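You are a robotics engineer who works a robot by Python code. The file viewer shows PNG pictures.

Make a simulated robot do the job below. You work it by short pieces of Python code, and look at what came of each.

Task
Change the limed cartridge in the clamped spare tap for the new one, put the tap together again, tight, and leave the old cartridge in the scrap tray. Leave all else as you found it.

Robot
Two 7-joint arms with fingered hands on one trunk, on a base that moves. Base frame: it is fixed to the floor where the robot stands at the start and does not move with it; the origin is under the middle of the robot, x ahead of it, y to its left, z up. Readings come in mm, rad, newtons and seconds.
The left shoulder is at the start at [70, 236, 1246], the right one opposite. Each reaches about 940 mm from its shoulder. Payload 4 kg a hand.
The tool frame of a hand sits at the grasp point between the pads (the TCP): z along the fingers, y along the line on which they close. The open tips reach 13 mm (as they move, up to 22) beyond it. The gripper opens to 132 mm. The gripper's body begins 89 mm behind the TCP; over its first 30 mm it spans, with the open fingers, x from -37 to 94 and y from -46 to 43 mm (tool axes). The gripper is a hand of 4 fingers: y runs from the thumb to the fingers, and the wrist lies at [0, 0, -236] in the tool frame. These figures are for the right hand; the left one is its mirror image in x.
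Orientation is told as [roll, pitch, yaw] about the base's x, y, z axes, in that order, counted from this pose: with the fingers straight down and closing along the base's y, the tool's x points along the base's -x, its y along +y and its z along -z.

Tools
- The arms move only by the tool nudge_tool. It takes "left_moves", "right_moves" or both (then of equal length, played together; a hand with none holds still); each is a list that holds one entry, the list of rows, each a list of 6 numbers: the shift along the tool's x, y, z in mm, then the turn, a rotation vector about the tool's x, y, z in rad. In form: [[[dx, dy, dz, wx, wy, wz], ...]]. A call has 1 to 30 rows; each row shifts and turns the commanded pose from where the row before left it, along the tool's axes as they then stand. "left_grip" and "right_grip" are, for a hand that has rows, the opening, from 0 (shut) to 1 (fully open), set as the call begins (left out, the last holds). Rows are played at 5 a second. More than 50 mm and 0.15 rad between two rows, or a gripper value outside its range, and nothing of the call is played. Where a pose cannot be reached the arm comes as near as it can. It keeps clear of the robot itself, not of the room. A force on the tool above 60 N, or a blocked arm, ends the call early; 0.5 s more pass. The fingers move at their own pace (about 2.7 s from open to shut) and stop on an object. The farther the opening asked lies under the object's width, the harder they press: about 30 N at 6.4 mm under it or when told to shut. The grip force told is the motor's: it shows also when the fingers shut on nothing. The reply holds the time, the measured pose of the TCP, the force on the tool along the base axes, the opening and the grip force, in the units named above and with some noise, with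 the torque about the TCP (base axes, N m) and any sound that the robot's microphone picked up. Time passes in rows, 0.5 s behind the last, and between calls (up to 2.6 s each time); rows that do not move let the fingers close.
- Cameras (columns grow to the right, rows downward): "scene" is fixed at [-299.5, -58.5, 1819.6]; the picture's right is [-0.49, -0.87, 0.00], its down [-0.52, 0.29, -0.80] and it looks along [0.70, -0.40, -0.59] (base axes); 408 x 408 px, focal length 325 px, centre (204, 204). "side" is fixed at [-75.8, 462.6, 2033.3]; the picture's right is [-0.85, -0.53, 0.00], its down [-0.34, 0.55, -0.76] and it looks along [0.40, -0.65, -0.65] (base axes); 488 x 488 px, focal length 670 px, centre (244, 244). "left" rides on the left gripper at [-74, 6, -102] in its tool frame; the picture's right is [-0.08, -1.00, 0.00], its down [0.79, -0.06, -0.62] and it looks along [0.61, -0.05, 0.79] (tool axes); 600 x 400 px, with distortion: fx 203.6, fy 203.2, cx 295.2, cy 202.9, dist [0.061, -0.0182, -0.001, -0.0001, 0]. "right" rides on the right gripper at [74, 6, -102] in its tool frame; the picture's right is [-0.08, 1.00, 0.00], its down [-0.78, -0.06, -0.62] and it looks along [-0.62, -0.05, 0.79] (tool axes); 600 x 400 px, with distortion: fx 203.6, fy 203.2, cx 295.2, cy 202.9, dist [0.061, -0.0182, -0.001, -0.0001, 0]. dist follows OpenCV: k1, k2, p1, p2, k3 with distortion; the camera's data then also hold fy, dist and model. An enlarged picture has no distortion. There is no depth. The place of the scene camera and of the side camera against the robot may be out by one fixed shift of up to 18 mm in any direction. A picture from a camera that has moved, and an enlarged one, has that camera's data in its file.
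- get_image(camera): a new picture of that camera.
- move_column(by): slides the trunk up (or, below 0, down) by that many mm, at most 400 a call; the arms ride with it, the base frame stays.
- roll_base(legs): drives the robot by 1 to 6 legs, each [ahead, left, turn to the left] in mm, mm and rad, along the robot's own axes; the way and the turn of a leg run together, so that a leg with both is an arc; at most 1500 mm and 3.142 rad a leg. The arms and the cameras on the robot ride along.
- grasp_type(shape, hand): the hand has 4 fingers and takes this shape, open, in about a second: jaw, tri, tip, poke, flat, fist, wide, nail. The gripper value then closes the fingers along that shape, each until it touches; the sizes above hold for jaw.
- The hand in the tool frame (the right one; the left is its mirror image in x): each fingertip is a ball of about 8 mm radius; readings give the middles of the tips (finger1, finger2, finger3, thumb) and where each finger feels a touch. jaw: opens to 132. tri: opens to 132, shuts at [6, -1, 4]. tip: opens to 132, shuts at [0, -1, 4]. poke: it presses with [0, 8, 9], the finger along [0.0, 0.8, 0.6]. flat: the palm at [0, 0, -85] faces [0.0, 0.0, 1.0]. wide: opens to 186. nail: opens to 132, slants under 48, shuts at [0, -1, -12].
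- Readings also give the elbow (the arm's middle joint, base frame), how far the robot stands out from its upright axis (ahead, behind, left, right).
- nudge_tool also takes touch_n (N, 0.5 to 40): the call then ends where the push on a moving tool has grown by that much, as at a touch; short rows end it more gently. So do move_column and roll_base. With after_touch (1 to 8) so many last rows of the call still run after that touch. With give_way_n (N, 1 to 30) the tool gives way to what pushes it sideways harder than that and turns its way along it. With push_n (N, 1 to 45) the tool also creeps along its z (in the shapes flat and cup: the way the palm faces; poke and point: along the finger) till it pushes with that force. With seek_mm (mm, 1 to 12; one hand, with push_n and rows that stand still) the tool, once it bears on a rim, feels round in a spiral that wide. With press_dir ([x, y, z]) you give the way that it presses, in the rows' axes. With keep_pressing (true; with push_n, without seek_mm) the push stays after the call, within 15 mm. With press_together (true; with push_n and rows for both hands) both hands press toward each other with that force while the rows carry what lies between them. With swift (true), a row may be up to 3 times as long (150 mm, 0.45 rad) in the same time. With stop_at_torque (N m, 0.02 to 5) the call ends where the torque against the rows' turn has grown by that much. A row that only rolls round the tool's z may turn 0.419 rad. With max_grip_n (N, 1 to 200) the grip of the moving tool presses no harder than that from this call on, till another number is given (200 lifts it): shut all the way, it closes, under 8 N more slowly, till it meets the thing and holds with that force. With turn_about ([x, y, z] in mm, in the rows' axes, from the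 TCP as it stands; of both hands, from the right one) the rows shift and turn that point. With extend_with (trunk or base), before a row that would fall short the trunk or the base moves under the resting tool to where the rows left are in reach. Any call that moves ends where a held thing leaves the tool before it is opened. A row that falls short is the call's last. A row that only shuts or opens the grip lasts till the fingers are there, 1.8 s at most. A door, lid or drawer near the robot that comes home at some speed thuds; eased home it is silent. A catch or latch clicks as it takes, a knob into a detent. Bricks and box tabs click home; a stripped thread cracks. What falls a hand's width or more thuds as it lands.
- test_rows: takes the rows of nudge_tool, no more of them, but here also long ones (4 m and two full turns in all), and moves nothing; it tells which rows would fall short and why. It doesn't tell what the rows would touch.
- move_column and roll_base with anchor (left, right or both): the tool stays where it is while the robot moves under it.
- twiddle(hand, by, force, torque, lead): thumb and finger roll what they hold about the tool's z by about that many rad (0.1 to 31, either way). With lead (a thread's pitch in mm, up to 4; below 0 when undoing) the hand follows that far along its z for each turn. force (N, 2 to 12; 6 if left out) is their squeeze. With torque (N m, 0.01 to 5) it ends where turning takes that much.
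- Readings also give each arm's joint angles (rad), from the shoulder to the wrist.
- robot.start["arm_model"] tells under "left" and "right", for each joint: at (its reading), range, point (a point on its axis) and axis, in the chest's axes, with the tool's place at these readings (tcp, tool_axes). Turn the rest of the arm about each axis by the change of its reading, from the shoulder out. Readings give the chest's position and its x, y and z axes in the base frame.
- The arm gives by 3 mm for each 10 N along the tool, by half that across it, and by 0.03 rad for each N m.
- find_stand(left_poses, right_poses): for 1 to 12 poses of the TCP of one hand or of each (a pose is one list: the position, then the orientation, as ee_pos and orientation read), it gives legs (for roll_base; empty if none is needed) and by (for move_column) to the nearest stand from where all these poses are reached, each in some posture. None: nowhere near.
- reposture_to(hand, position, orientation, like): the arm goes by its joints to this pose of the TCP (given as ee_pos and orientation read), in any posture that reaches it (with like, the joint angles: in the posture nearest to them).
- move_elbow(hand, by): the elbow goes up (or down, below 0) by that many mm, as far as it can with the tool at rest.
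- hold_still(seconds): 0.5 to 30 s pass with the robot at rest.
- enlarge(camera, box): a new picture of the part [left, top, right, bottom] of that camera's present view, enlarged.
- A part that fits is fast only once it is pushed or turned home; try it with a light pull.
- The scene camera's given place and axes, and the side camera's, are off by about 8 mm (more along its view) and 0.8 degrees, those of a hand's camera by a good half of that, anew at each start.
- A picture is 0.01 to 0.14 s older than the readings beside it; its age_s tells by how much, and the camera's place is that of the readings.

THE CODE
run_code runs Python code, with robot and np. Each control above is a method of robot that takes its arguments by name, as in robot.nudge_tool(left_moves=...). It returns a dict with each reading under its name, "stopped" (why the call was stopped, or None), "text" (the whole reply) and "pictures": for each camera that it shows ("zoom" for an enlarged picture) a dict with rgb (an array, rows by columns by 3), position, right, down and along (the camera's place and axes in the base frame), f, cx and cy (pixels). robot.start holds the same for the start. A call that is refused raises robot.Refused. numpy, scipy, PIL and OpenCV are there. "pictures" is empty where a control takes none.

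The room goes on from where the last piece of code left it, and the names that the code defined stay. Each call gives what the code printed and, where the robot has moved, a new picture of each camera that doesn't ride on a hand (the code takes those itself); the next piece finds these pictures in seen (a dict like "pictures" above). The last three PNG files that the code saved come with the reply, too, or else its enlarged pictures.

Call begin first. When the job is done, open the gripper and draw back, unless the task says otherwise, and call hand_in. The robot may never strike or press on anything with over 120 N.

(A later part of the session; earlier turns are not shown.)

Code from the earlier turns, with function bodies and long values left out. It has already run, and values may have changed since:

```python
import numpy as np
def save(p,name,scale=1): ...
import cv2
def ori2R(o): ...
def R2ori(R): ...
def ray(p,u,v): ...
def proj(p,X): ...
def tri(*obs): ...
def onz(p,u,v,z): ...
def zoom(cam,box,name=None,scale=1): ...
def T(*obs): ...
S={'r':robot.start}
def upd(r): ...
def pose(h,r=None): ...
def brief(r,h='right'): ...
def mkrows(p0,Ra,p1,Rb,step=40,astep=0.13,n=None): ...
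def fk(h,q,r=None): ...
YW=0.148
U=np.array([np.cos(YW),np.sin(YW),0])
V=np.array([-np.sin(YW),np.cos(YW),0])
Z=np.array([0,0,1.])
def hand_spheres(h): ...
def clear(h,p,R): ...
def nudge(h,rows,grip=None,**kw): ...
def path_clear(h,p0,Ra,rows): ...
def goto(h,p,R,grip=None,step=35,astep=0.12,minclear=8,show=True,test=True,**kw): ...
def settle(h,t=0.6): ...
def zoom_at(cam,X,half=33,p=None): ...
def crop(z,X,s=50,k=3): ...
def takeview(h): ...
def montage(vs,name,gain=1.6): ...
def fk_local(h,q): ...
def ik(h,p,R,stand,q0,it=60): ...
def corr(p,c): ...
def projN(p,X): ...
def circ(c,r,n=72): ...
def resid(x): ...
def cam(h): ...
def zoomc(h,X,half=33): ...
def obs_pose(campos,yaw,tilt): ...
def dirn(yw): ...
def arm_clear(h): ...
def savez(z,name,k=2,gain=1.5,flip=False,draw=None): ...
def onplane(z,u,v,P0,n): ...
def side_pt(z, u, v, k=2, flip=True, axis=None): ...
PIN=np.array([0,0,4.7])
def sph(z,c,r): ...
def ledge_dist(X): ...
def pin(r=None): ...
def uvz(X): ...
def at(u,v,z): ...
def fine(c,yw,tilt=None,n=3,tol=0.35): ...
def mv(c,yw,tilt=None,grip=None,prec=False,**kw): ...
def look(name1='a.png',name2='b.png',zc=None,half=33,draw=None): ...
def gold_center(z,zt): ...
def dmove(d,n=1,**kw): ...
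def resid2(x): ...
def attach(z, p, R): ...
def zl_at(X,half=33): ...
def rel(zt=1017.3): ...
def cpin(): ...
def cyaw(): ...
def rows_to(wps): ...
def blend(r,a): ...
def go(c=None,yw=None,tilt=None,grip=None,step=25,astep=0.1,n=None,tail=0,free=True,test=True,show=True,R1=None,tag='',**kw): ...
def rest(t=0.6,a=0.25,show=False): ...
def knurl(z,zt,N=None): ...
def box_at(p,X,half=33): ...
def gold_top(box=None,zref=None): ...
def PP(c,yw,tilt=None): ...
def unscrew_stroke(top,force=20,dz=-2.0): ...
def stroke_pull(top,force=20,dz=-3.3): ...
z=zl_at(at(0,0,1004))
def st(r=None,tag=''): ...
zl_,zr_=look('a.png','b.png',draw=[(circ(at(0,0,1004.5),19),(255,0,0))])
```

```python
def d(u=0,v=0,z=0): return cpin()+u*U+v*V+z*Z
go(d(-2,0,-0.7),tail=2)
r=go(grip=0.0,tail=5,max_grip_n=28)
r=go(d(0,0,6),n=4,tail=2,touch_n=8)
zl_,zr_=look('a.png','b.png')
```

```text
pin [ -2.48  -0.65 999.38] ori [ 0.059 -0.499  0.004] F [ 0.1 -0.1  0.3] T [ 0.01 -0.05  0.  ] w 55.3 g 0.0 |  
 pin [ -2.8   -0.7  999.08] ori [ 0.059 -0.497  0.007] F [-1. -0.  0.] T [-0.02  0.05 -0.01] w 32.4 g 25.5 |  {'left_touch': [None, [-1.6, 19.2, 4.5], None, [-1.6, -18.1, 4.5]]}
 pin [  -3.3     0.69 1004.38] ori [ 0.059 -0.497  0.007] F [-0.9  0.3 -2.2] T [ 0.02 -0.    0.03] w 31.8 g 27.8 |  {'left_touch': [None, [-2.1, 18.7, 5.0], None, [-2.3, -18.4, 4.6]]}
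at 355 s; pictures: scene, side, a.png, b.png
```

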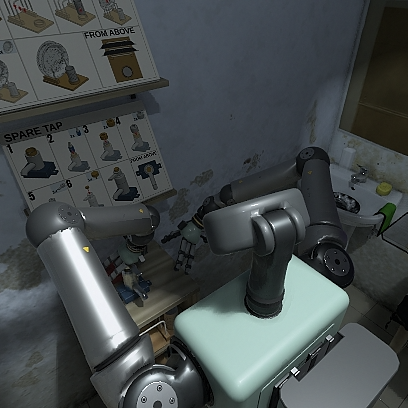

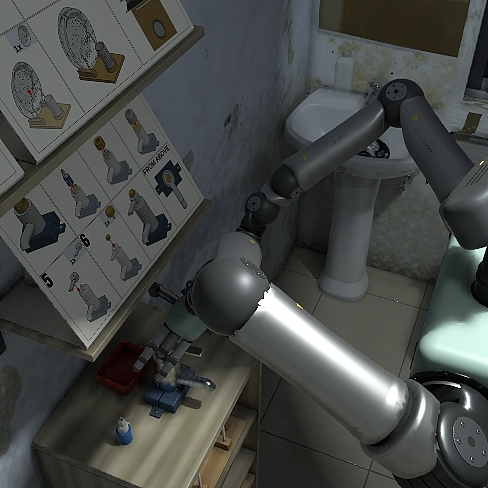

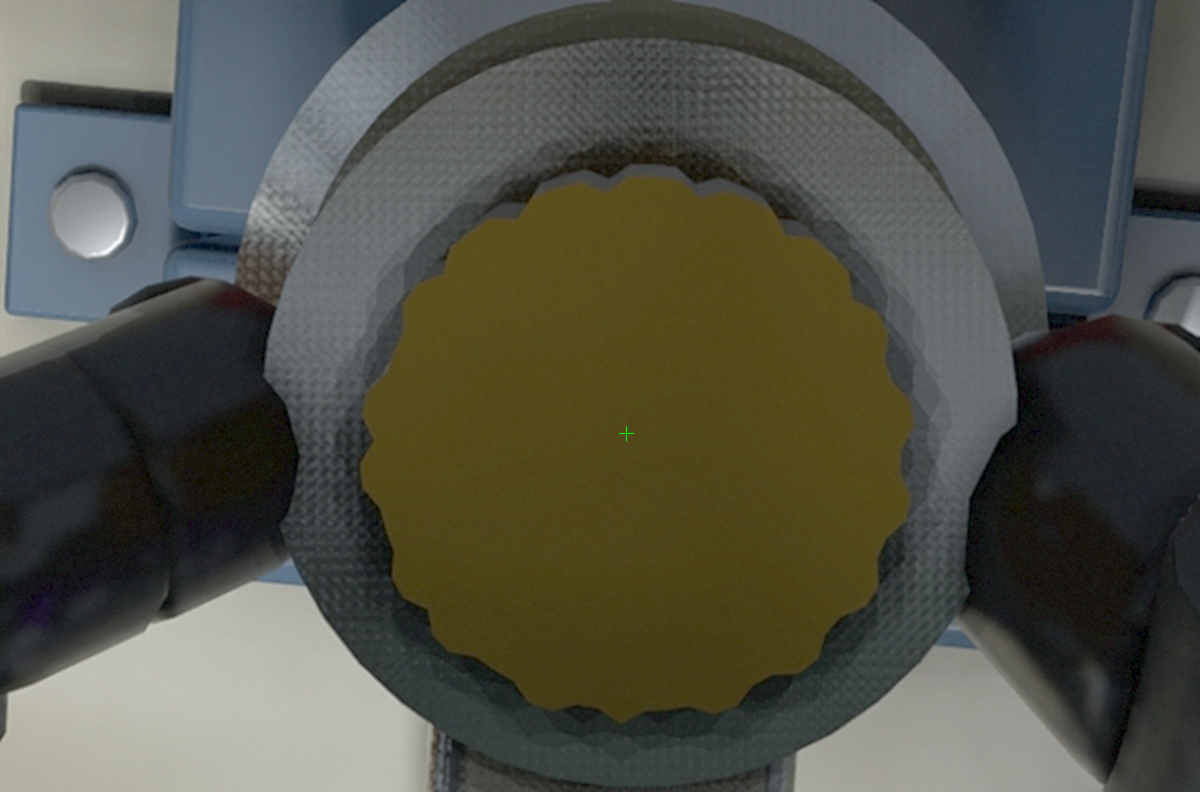

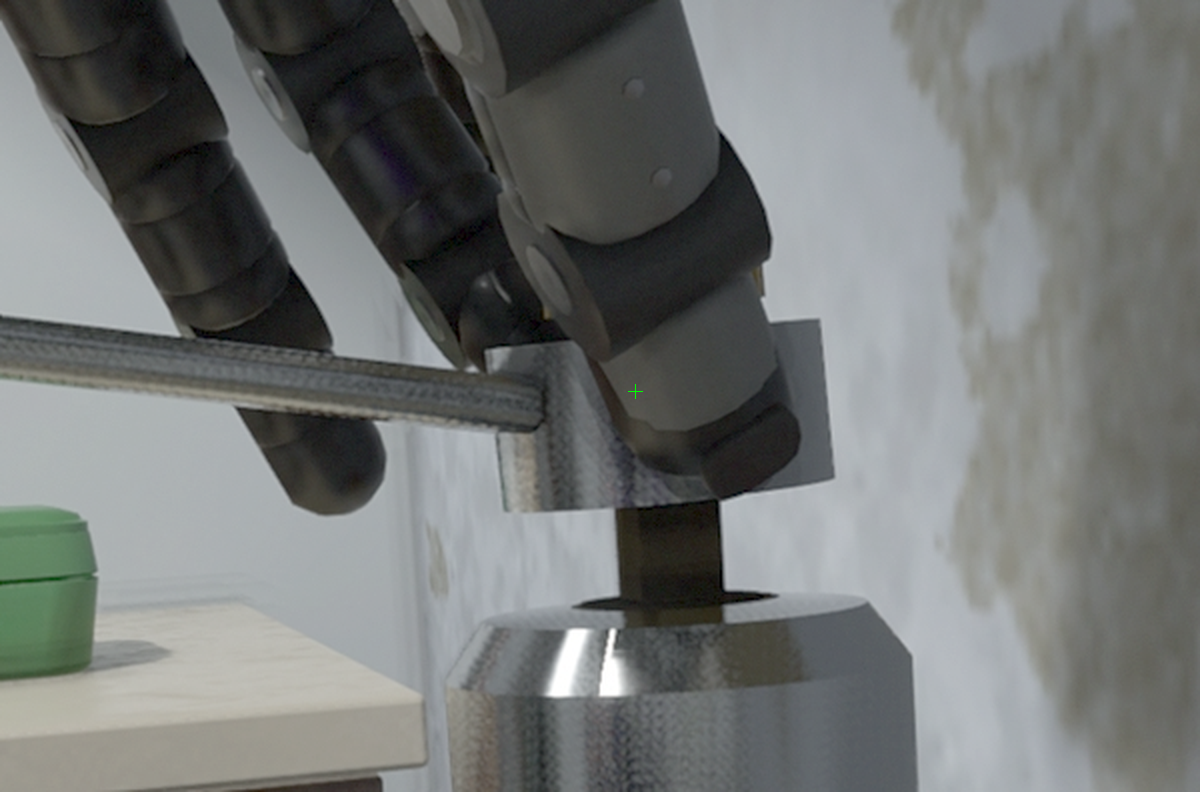

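```python
r=go(d(0,0,16),n=8,tail=3,touch_n=8)
z=zoomc('right',at(-25,0,1005),45);savez(z,'a.png',flip=True,gain=1.8)
r=rest(2.0,a=0,show=True)
z=zoomc('right',at(-25,0,1005),45);savez(z,'b.png',flip=True,gain=1.8)
print(r['left_fingertips'])
```

```text
pin [  -1.08    0.66 1022.38] ori [ 0.059 -0.497  0.007] F [-0.1 -0.2 -1.2] T [ 0.01 -0.02 -0.01] w 31.8 g 28.2 |  {'left_touch': [None, [-1.9, 17.8, 4.9], None, [-1.7, -18.2, 4.2]]}
rest pin [  -1.09    0.55 1022.38] ori [ 0.057 -0.498  0.004] F [-0.  -0.1 -1. ] T [ 0.04  0.01 -0.01] w 31.8 g 27.6 |  {'left_touch': [None, [-1.8, 18.6, 5.7], None, [-2.3, -18.6, 4.2]]}
[[-22.5, 86.3, 1.6], [0.3, 22.5, 3.7], [23.1, 76.5, 4.4], [0.2, -24.3, 2.7]]
at 359 s; pictures: scene, side, a.png, b.png
```

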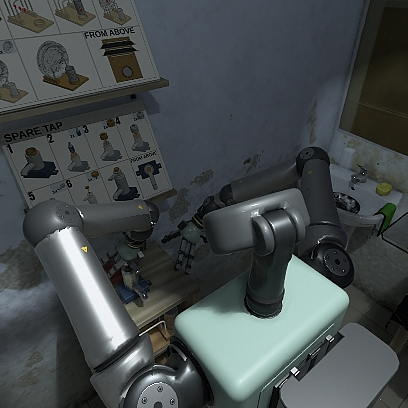

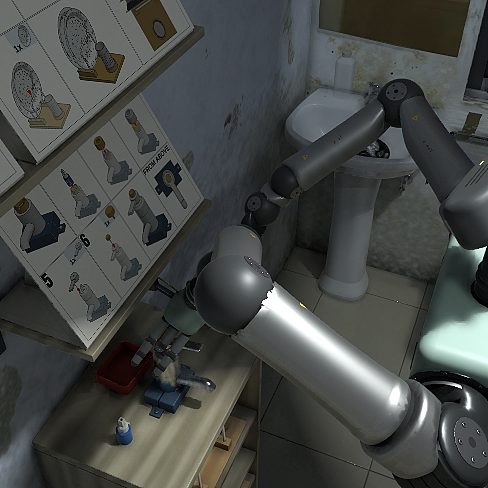

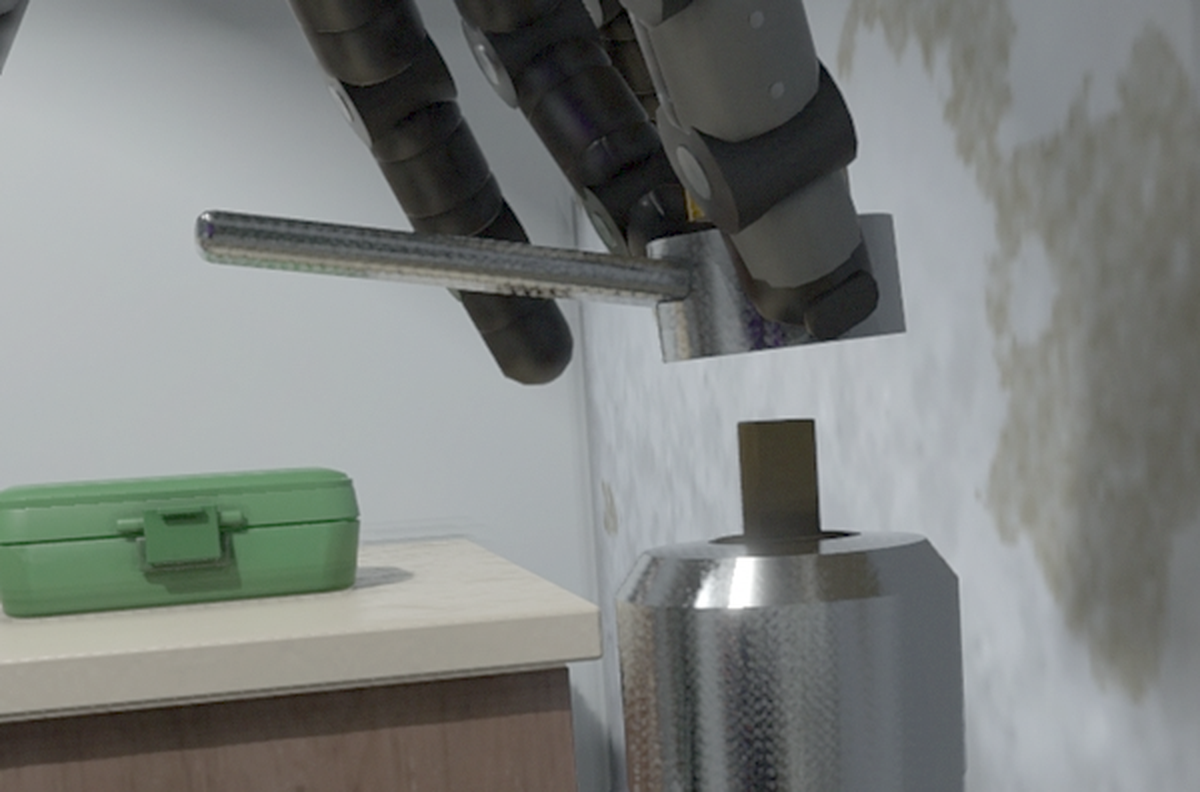

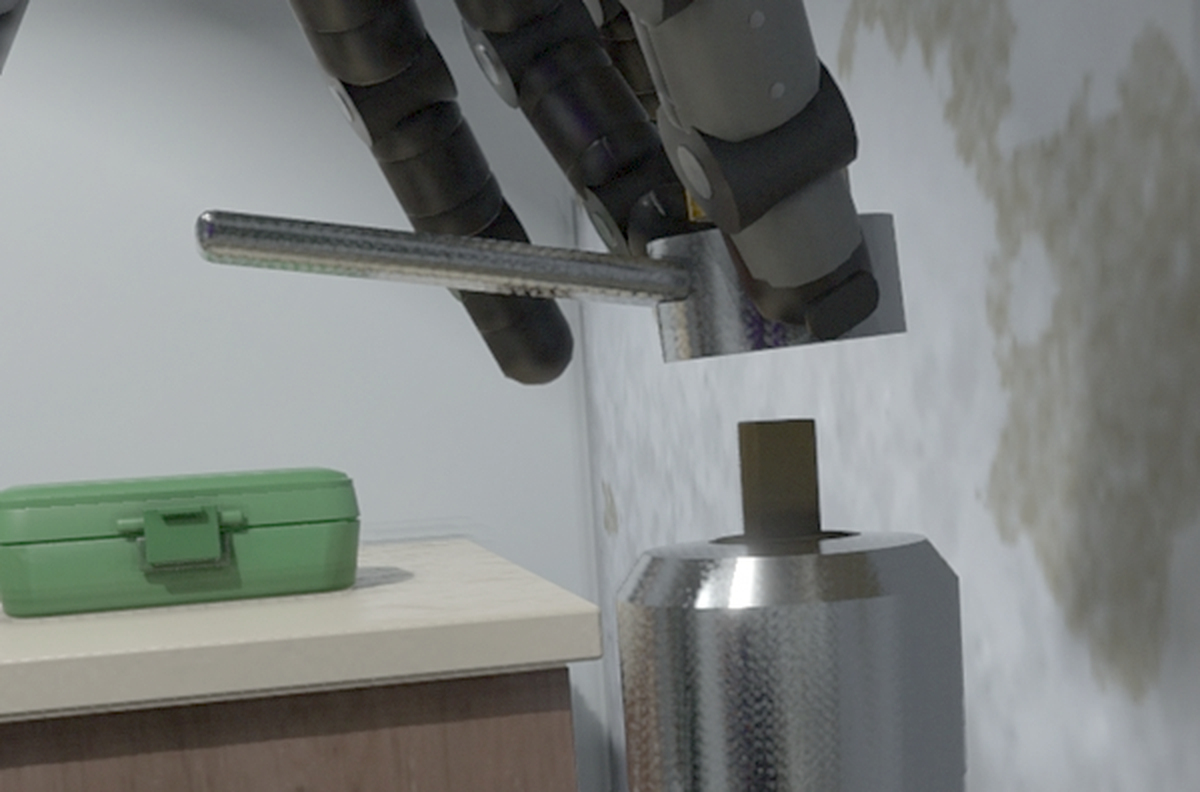

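```python
print('stem top',side_pt(z,738,422),side_pt(z,814,420),'hub',side_pt(z,665,362),side_pt(z,906,331),side_pt(z,646,244),side_pt(z,891,214))
def tips_z():
    p,R=pose('left');return np.round([(R@(np.array(t)-PIN))[2] for t in S['r']['left_fingertips']],1)
print(tips_z())
ROLL=0.065
go(at(-50,103,1022),0.0,tilt=0.42,step=20)
go(at(-50,103,880),0.0,tilt=0.42,step=15);rest(show=True);print(tips_z())
savez(attach(robot.get_image(camera='left')['pictures']['left'],*pose('left')),'a.png')
z=zoomc('right',pin(),33);savez(z,'b.png',flip=True,gain=1.8)
z=zoom_at('side',pin(),50);savez(z,'c.png',gain=1.5)
```

```text
stem top [ -6.6 998.6] [  5.2 998.3] hub [ -17.3 1008.5] [  20.3 1011.3] [ -19.  1026.6] [  18.8 1029.3]
[17.8  1.9 -6.9  0.4]
 pin [ -48.74  101.57 1022.82] ori [ 0.067 -0.421 -0.002] F [ 0.3  0.1 -1.3] T [-0.   -0.01  0.  ] w 31.5 g 28.5 |  {'left_touch': [None, [-0.6, 17.9, 5.5], None, [-2.4, -18.2, 4.4]]}
 pin [-51.79 104.14 879.92] ori [ 0.067 -0.421 -0.002] F [-0.7 -0.2 -1. ] T [-0.04 -0.02  0.  ] w 31.6 g 27.7 |  {'left_touch': [None, [-0.3, 17.6, 5.4], None, [-2.0, -18.0, 3.7]]}
rest pin [-51.6  104.12 880.12] ori [ 0.067 -0.421 -0.002] F [ 0.   0.1 -0.9] T [-0.02  0.02  0.  ] w 31.6 g 27.9 |  {'left_touch': [None, [-1.4, 18.2, 4.6], None, [-2.1, -18.1, 3.6]]}
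[17.3  1.2 -4.5  0.3]
at 364 s; pictures: scene, side, a.png, b.png, c.png
```

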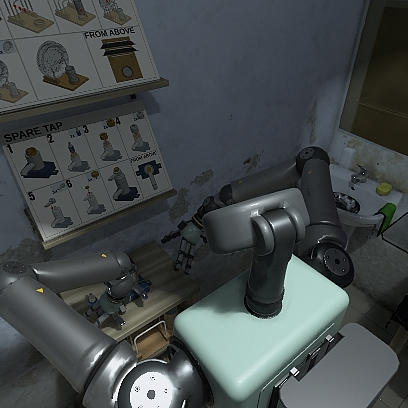

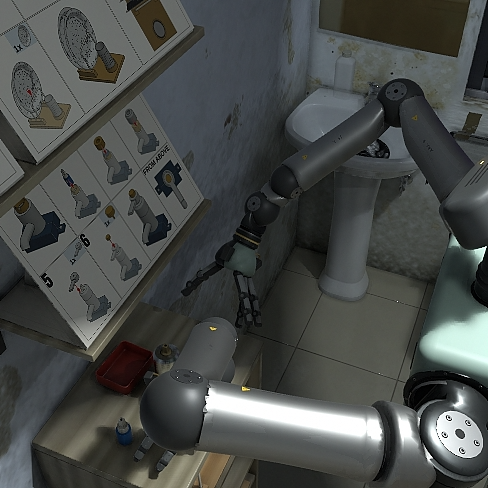

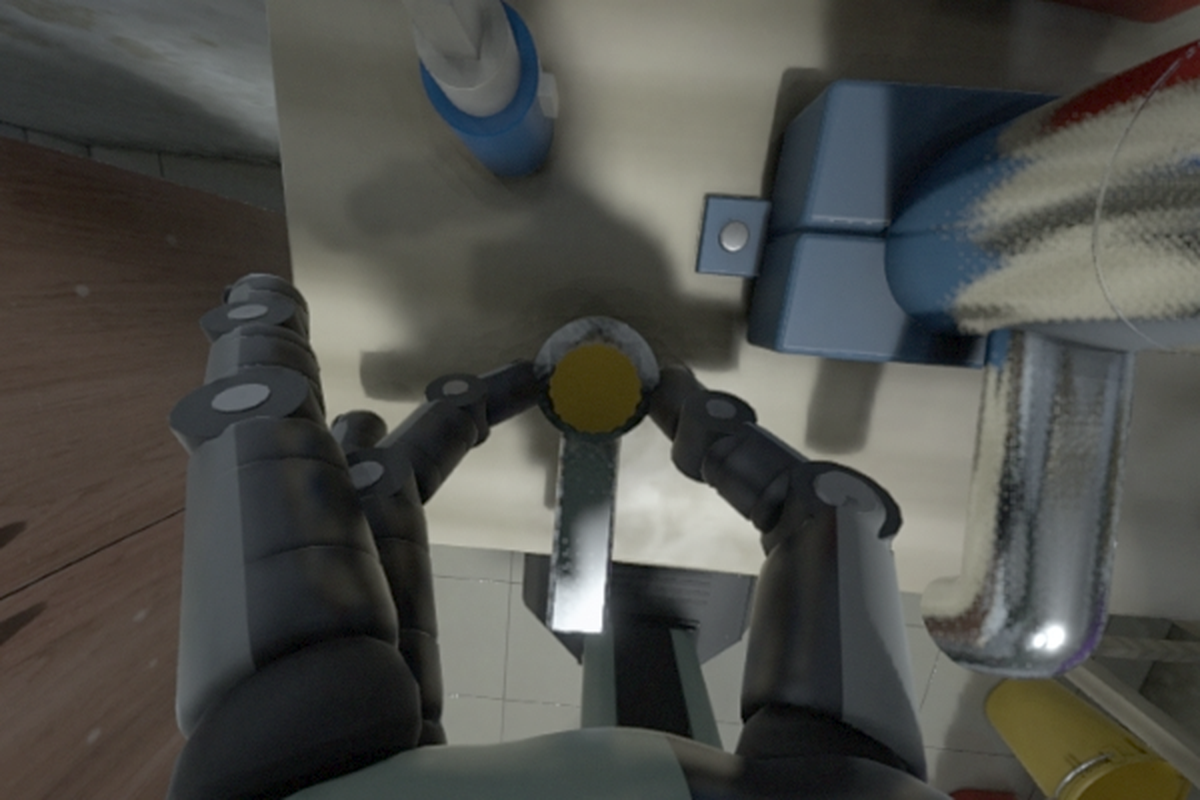

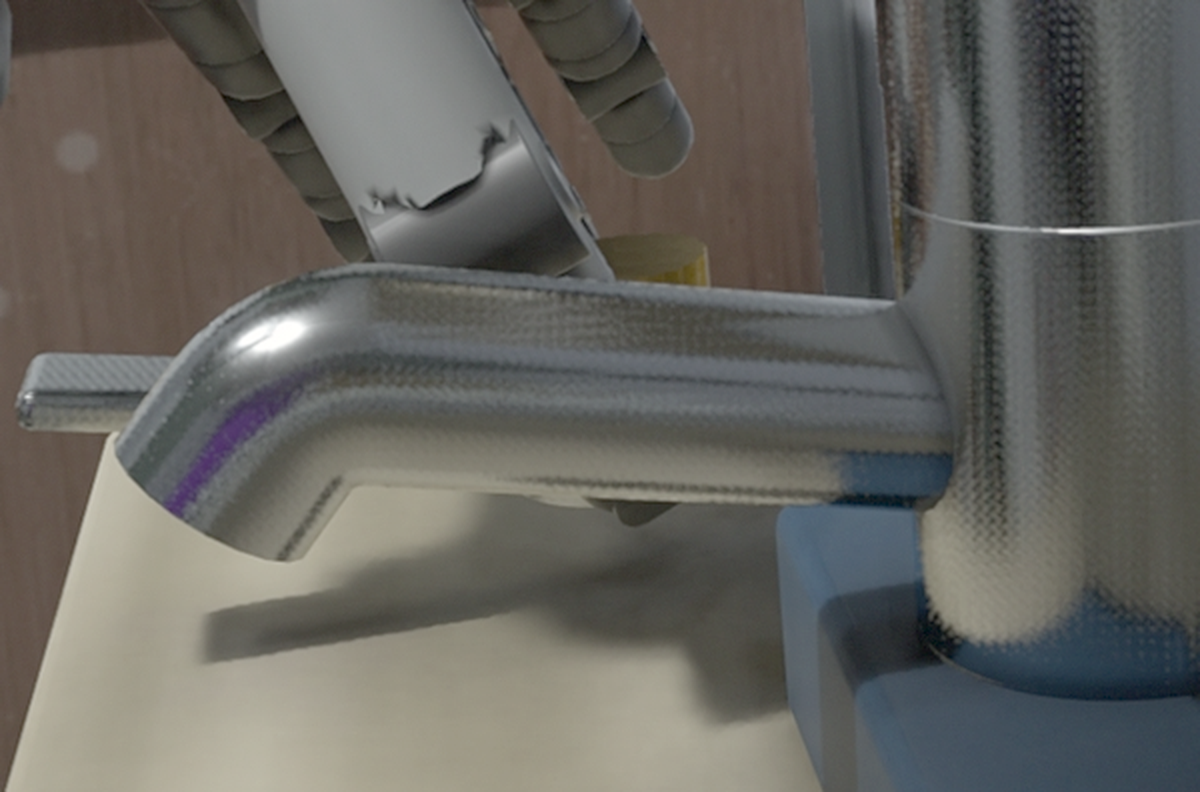

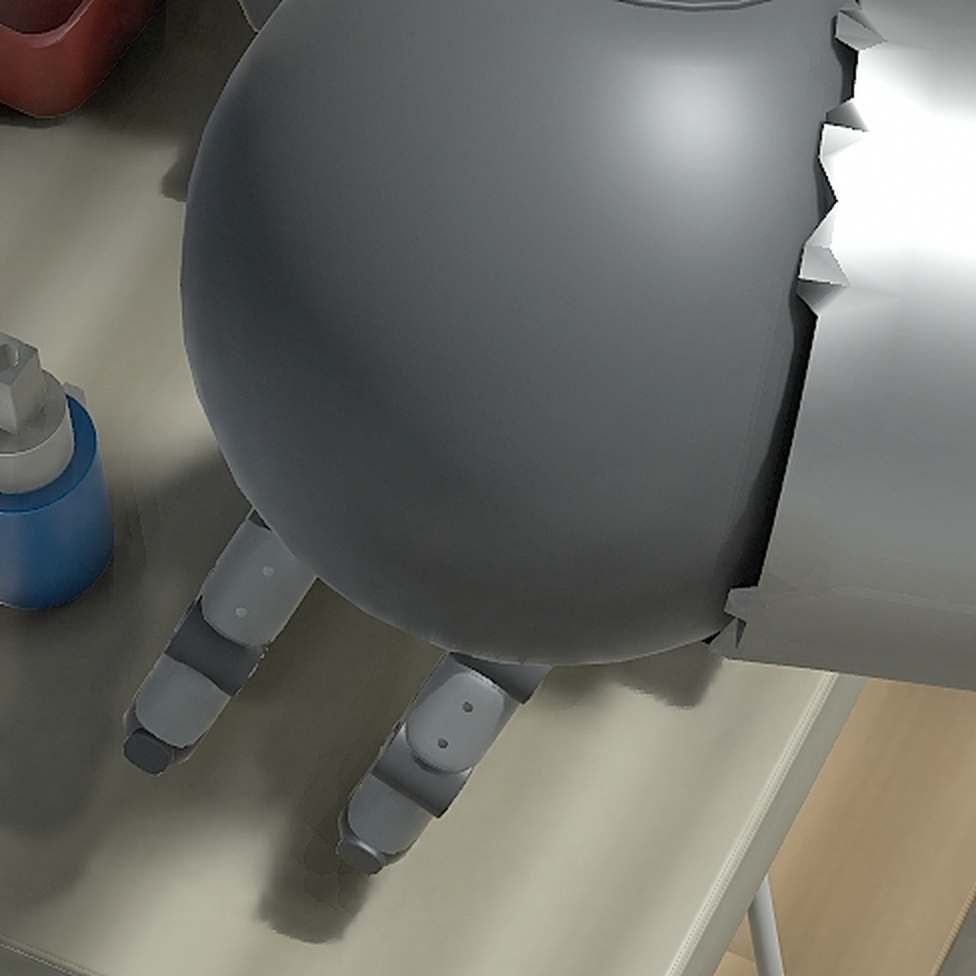

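```python
r=go(d(0,0,-25),n=25,touch_n=2.5)
r=rest(0.8,a=0.5,show=True)
z=zoomc('right',pin(),33);savez(z,'a.png',flip=True,gain=1.8)
```

```text
pin [-49.4  103.99 861.42] ori [ 0.066 -0.419  0.   ] F [-0.   0.4 -1.6] T [ 0.01 -0.01 -0.02] w 32.2 g 28.3 | stopped in row 21 (left hand): the force on the tool changed by as much as was asked; the  {'left_touch': [None, [-1.1, 17.3, 5.3], None, [-1.6, -18.1, 3.6]]}
rest pin [-49.27 104.07 861.42] ori [ 0.066 -0.422 -0.001] F [-0.5  0.1 -0.8] T [ 0.    0.   -0.01] w 32.2 g 27.4 |  {'left_touch': [None, [-1.3, 17.4, 4.3], None, [-1.8, -18.1, 3.4]]}
at 370 s; pictures: scene, side, a.png
```

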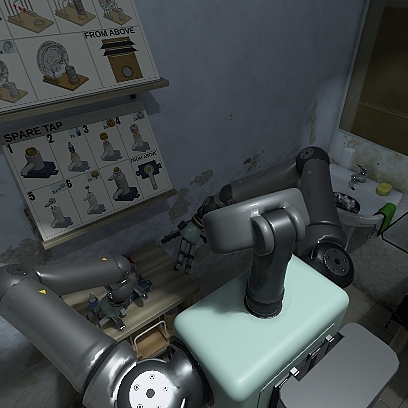

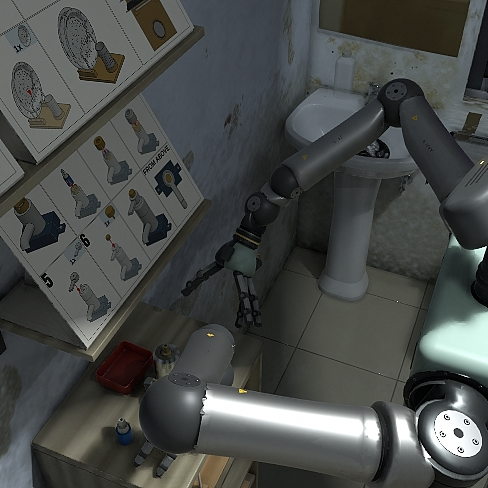

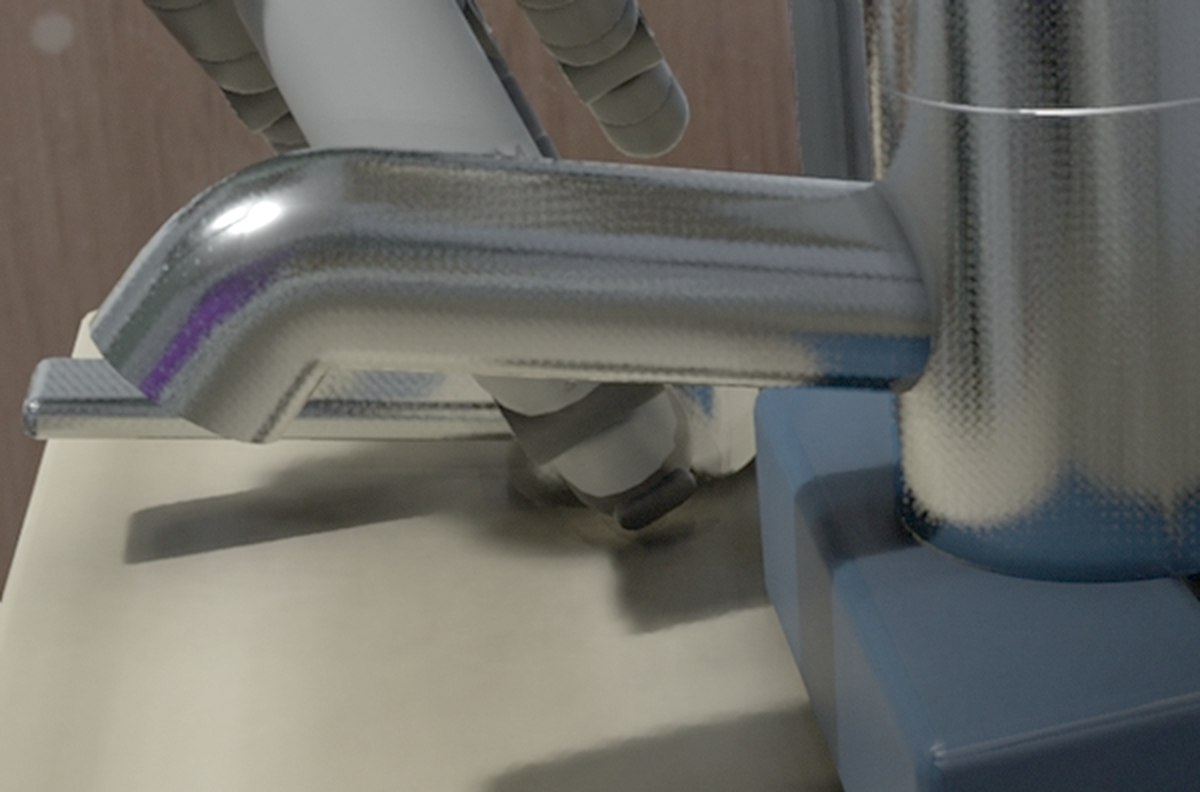

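```python
go(d(0,0,-0.4),tail=1)
go(grip=0.30,tail=4);go(grip=0.40,tail=4)
z=zl_at(pin());savez(z,'a.png',gain=1.6)
go(d(0,0,45),step=8);rest(show=True)
z=zl_at(at(-70,104,865),55);savez(z,'b.png',gain=1.6)
z=zoomc('right',at(-60,104,865),33);savez(z,'c.png',flip=True,gain=1.8)
```

```text
pin [-49.27 104.07 861.42] ori [ 0.066 -0.422 -0.001] F [-0.1  0.1 -0.9] T [-0.02 -0.03  0.03] w 32.2 g 28.3 |  {'left_touch': [None, [-0.7, 18.2, 5.8], None, [-1.6, -18.0, 4.7]]}
 pin [-49.36 104.18 861.52] ori [ 0.064 -0.422  0.001] F [-0.1  0.5  1.9] T [-0.08  0.01 -0.01] w 39.9 g 0.0 |  {'left_touch': [None, None, None, [5.6, -29.7, 13.2]]}
 pin [-49.49 102.56 864.42] ori [ 0.058 -0.423  0.003] F [-0.4  1.2  4.7] T [-0.25  0.02 -0.04] w 55.0 g 0.1 |  {'left_touch': [None, None, None, [6.5, -44.0, 14.1]]}
 pin [-50.92 103.2  904.62] ori [ 0.066 -0.421 -0.002] F [-0.1  0.3  0.6] T [-0.04  0.02 -0.03] w 52.9 g 0.1 |  
rest pin [-50.84 103.09 904.72] ori [ 0.066 -0.421 -0.002] F [-0.  -0.4 -0.3] T [-0.03 -0.02  0.01] w 52.9 g 0.1 |
at 377 s; pictures: scene, side, a.png, b.png, c.png
```

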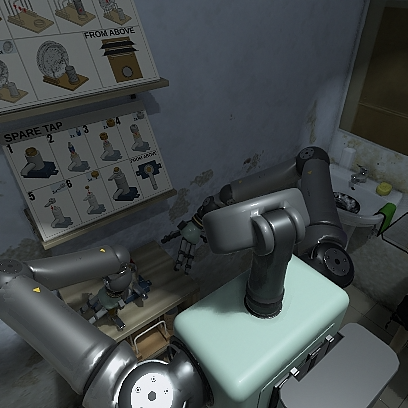

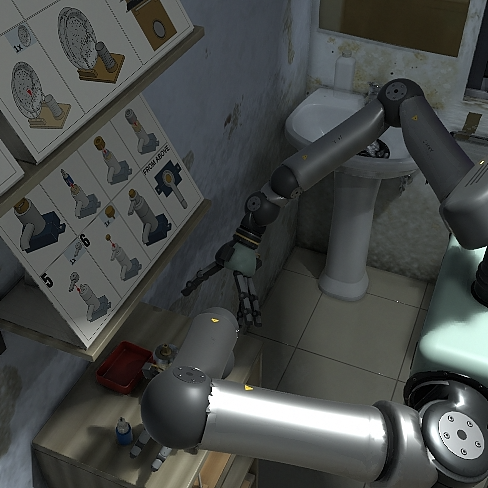

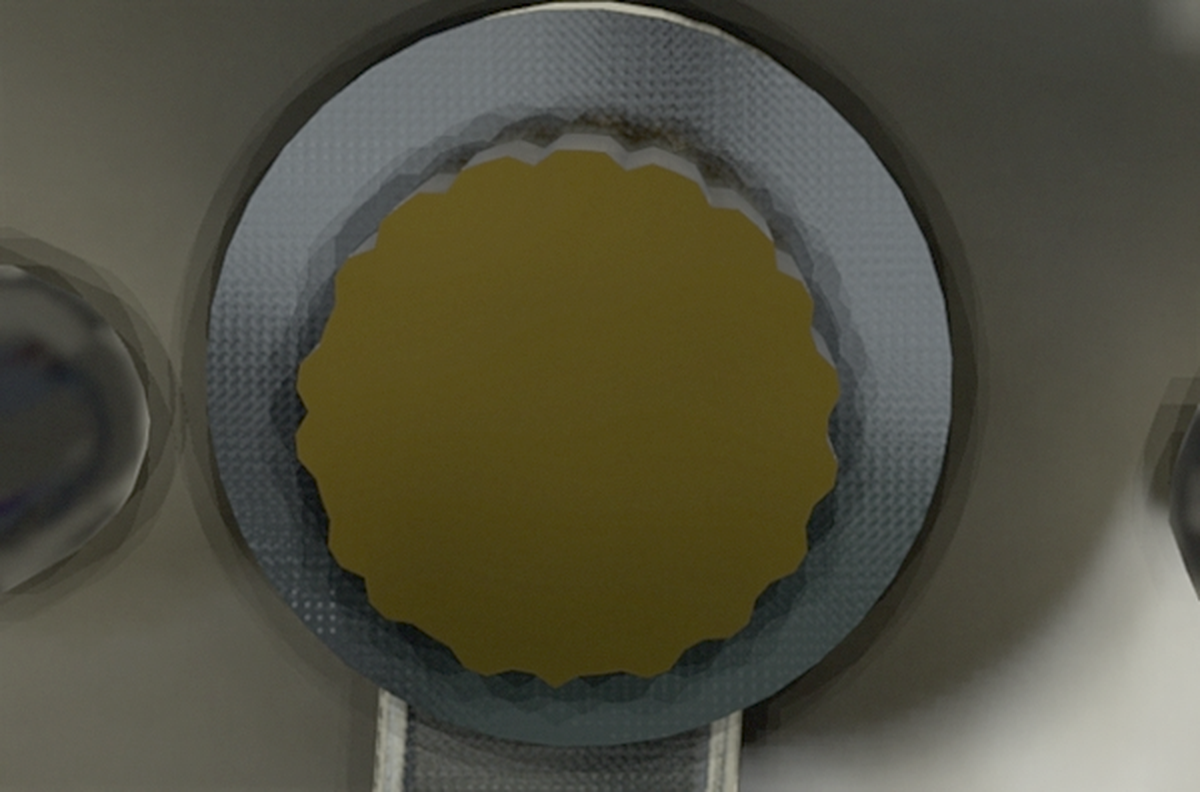

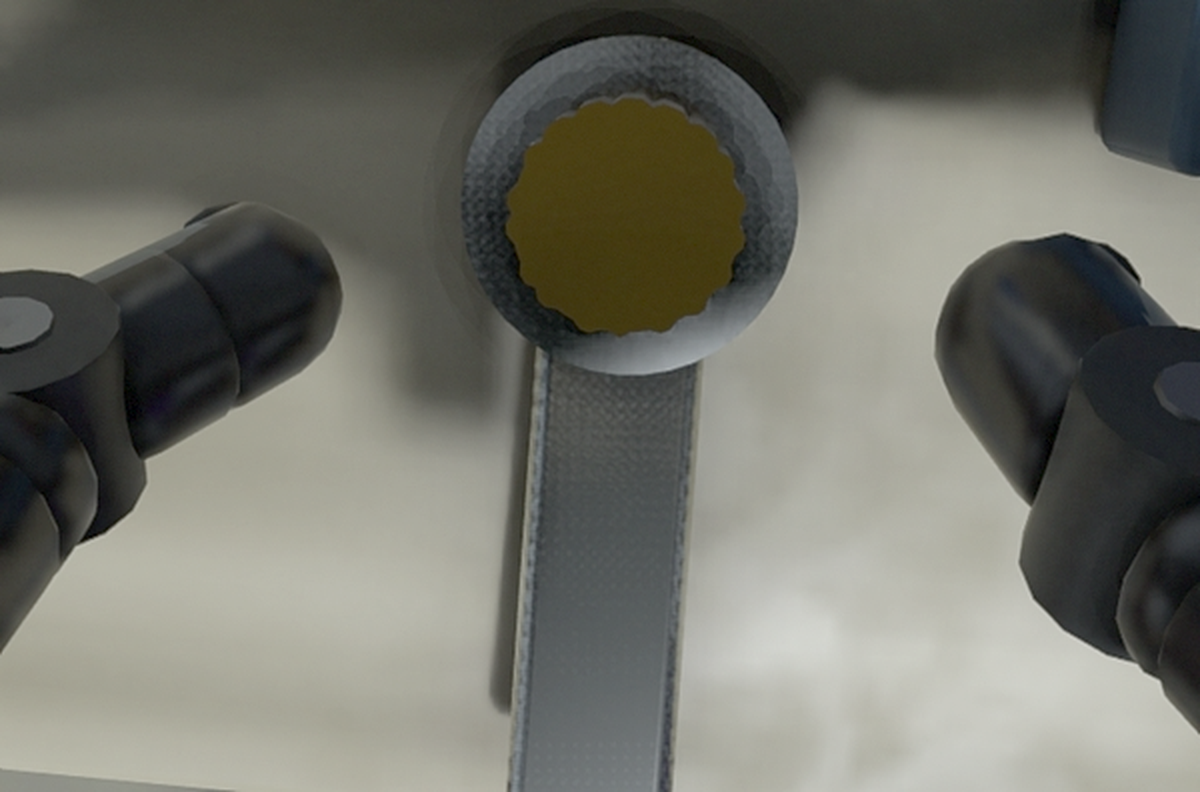

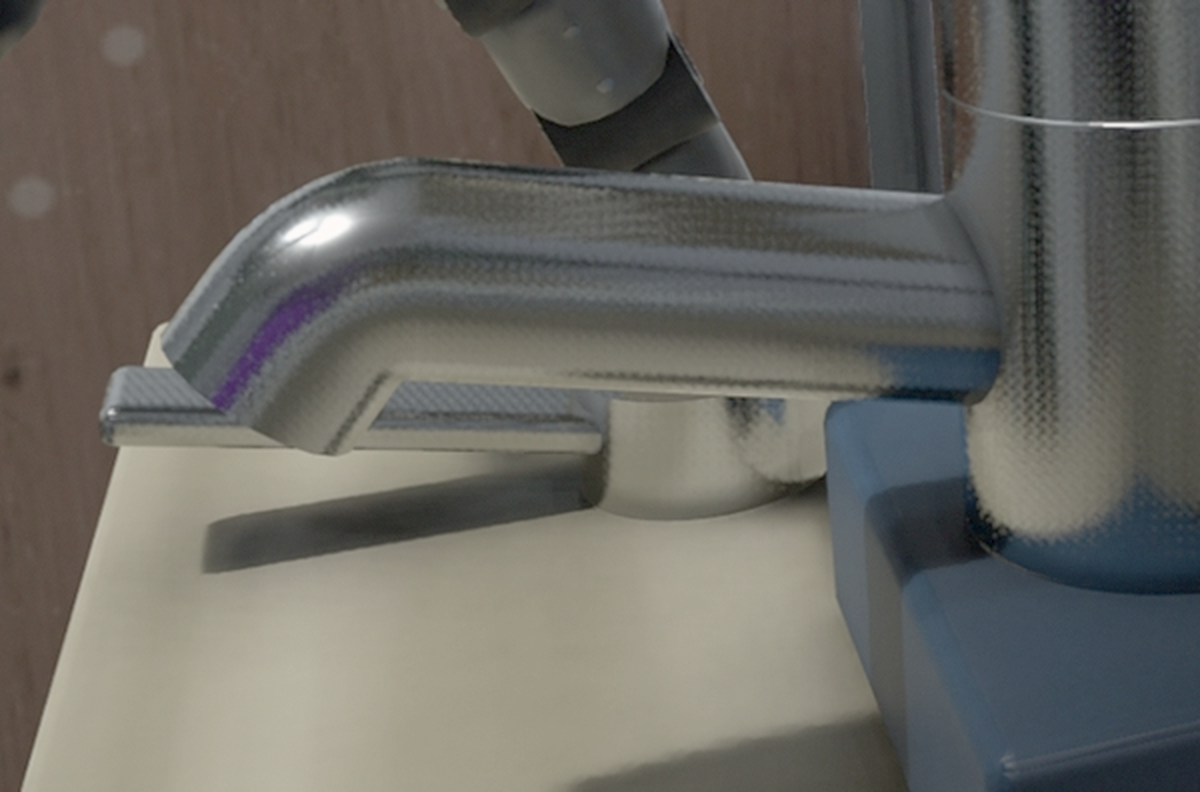

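```python
z=zl_at(at(-70,104,865),55)
LEV=onz(z,630/2,204/2,866.5);print('lever',uvz(LEV))
go(at(-50,103,1020),0.0,tilt=0.5,step=25,grip=0.55)
ROLL=0.03;TILT=0.5
go(at(-8,0,1020),0.0,step=20);rest();rest(show=True)
z=zl_at(at(0,0,990));savez(z,'a.png',gain=1.8,draw=[([at(0,0,998.4)],(0,255,0)),(circ(at(0,0,973),27),(255,0,0))]);zstem=z
```

```text
lever [-45.74 104.93 866.5 ]
 pin [ -50.27   99.3  1021.78] ori [ 0.062 -0.498  0.   ] F [0.2 0.6 0. ] T [0. 0. 0.] w 72.4 g 0.1 |  
 pin [  -8.67   -0.36 1022.38] ori [ 0.032 -0.501  0.   ] F [ 0.2 -0.4 -0.4] T [ 0.    0.   -0.01] w 72.4 g 0.0 |  
rest pin [  -8.39   -0.51 1022.38] ori [ 0.032 -0.501  0.   ] F [ 0.   0.  -0.2] T [-0.    0.04  0.  ] w 72.4 g 0.1 |
at 381 s; pictures: scene, side, a.png
```

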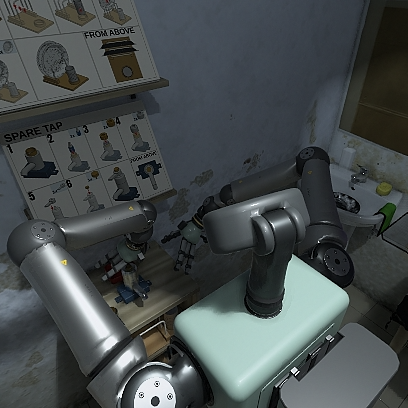

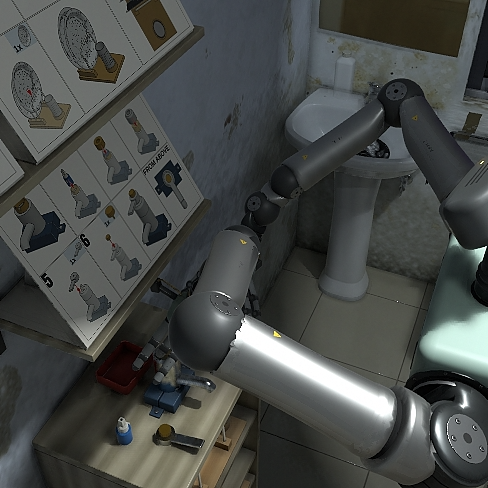

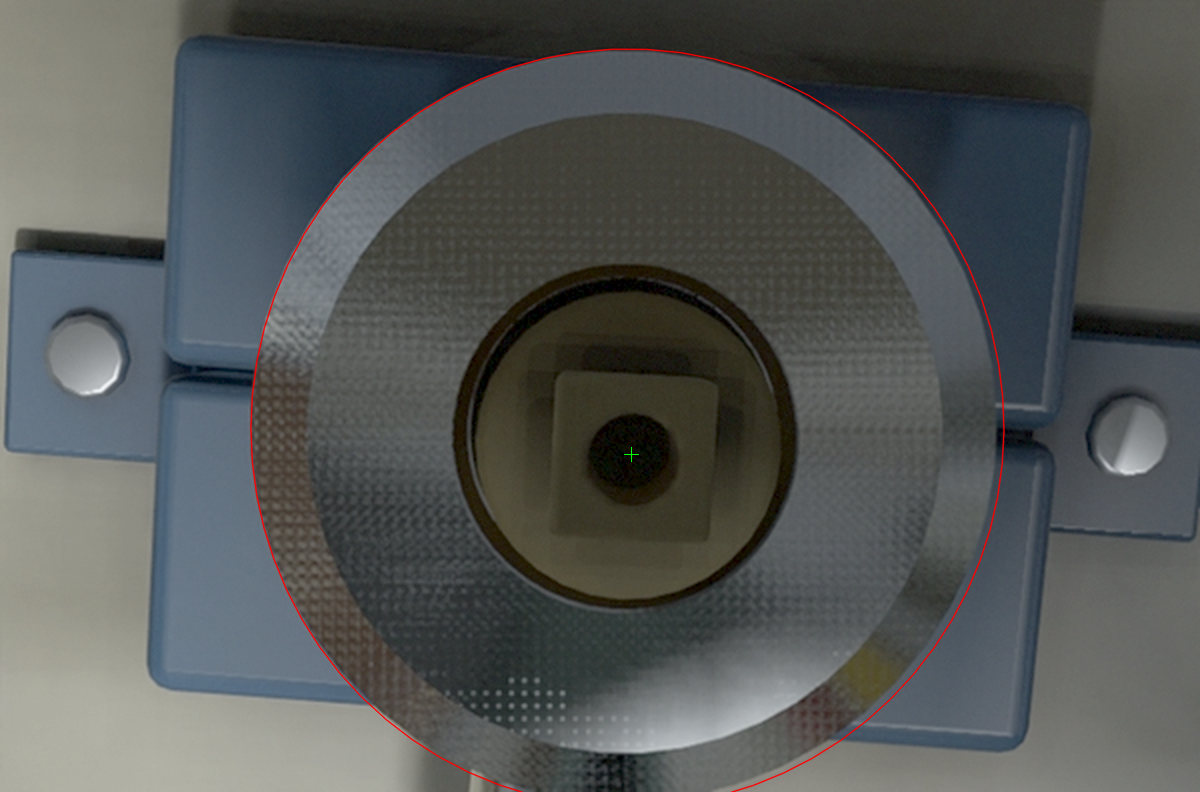

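```python
def fitc(z,c,r,span=4.0,rs=(0,),arc=None):
    g=np.sqrt(z['rgb'].astype(np.float32)/255);g=cv2.GaussianBlur(g,(0,0),1.0)
    a=np.linspace(0,2*np.pi,120,endpoint=False) if arc is None else arc
    E=np.c_[np.cos(a),np.sin(a),0*a];H,W=g.shape[:2]
    def samp(P):
        q=(projN(z,P)-0.5).astype(np.float32);ok=(q[:,0]>1)&(q[:,0]<W-2)&(q[:,1]>1)&(q[:,1]<H-2)
        return cv2.remap(g,q[None,:,0].copy(),q[None,:,1].copy(),cv2.INTER_LINEAR)[0],ok
    def score(cc,rr):
        a1,o1=samp(cc+(rr+0.25)*E);a2,o2=samp(cc+(rr-0.25)*E)
        return (np.minimum(np.linalg.norm(a1-a2,axis=1),0.08)*(o1&o2)).mean()
    best=(-1,None,None);c=np.array(c,float)
    for dr in rs:
      for du in np.arange(-span,span+.01,0.3):
        for dv in np.arange(-span,span+.01,0.3):
            cc=c+[du,dv,0];s=score(cc,r+dr)
            if s>best[0]: best=(s,cc,r+dr)
    _,c1,r1=best
    for dr in ((-0.15,0,0.15) if len(rs)>1 else (0,)):
      for du in np.arange(-.3,.31,0.1):
        for dv in np.arange(-.3,.31,0.1):
            cc=c1+[du,dv,0];s=score(cc,r1+dr)
            if s>best[0]: best=(s,cc,r1+dr)
    return best[1],round(best[2],2),round(float(best[0]),3)
c,r_,s=fitc(zstem,at(0,0,980),22,rs=(-0.3,0,0.3));print(uvz(c),r_,s)
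c,r_,s=fitc(zstem,at(0,0,980),12,rs=(-0.3,0,0.3));print(uvz(c),r_,s)
def center_on(c,r,zpin,yw=None,tol=0.5,rs=(0,),span=4.0,it=3,off=(0,0)):
    # bring the pinch point over the middle of a circle seen by the left camera
    for i in range(it):
        rest(0.5,0.0);z=zl_at(np.array(c),33 if r<23 else 40);cc,rr,s=fitc(z,c,r,span,rs)
        e=cc-pin()+off[0]*U+off[1]*V;e[2]=0
        print('   centre off',np.round([e@U,e@V],2),'r',rr,'score',s,'pin',uvz(pin()))
        if np.linalg.norm(e)<tol or i==it-1: break
        go(cpin()+e*0.9,show=False,tail=1)
    return z,cc
go(at(0,0,990),step=10,show=False);rest()
go(at(0,0,960),step=10,show=False);rest(show=True)
z,cc=center_on(at(0,0,980),22,960)
savez(z,'a.png',gain=1.8,draw=[(circ(cc,22),(255,0,0))])
r=go(grip=0.0,tail=6,max_grip_n=22)
r=go(d(0,0,6),n=5,tail=3,touch_n=8)
zr_=zoomc('right',at(0,0,960),45);savez(zr_,'b.png',flip=True,gain=1.8)
```

```text
[  0.03   0.2  980.  ] 21.85 0.077
[  0.23   0.17 980.  ] 11.7 0.08
rest pin [  0.96  -1.5  959.28] ori [ 0.032 -0.501  0.   ] F [ 0.5  0.1 -0.1] T [ 0.    0.   -0.02] w 72.4 g 0.1 |  
   centre off [-0.8   1.27] r 22 score 0.041 pin [  0.98  -1.4  959.38]
   centre off [-0.55 -0.48] r 22 score 0.045 pin [ -0.06   0.47 960.38]
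   centre off [-0.07 -0.66] r 22 score 0.032 pin [  0.66  -0.85 959.88]
 pin [  0.66  -0.85 959.68] ori [ 0.032 -0.501  0.   ] F [ 0.  -0.1 -0. ] T [ 0.03 -0.02  0.01] w 46.8 g 21.7 |  {'left_touch': [None, [0.5, 25.9, 5.0], None, [-0.4, -27.4, 3.3]]}
 pin [  0.16  -0.77 966.98] ori [ 0.032 -0.501  0.   ] F [-0.4  0.5 -0.3] T [ 0.02 -0.02  0.03] w 46.8 g 22.2 |  {'left_touch': [None, [-0.3, 25.8, 4.6], None, [-0.7, -26.8, 2.7]]}
at 392 s; pictures: scene, side, a.png, b.png
```

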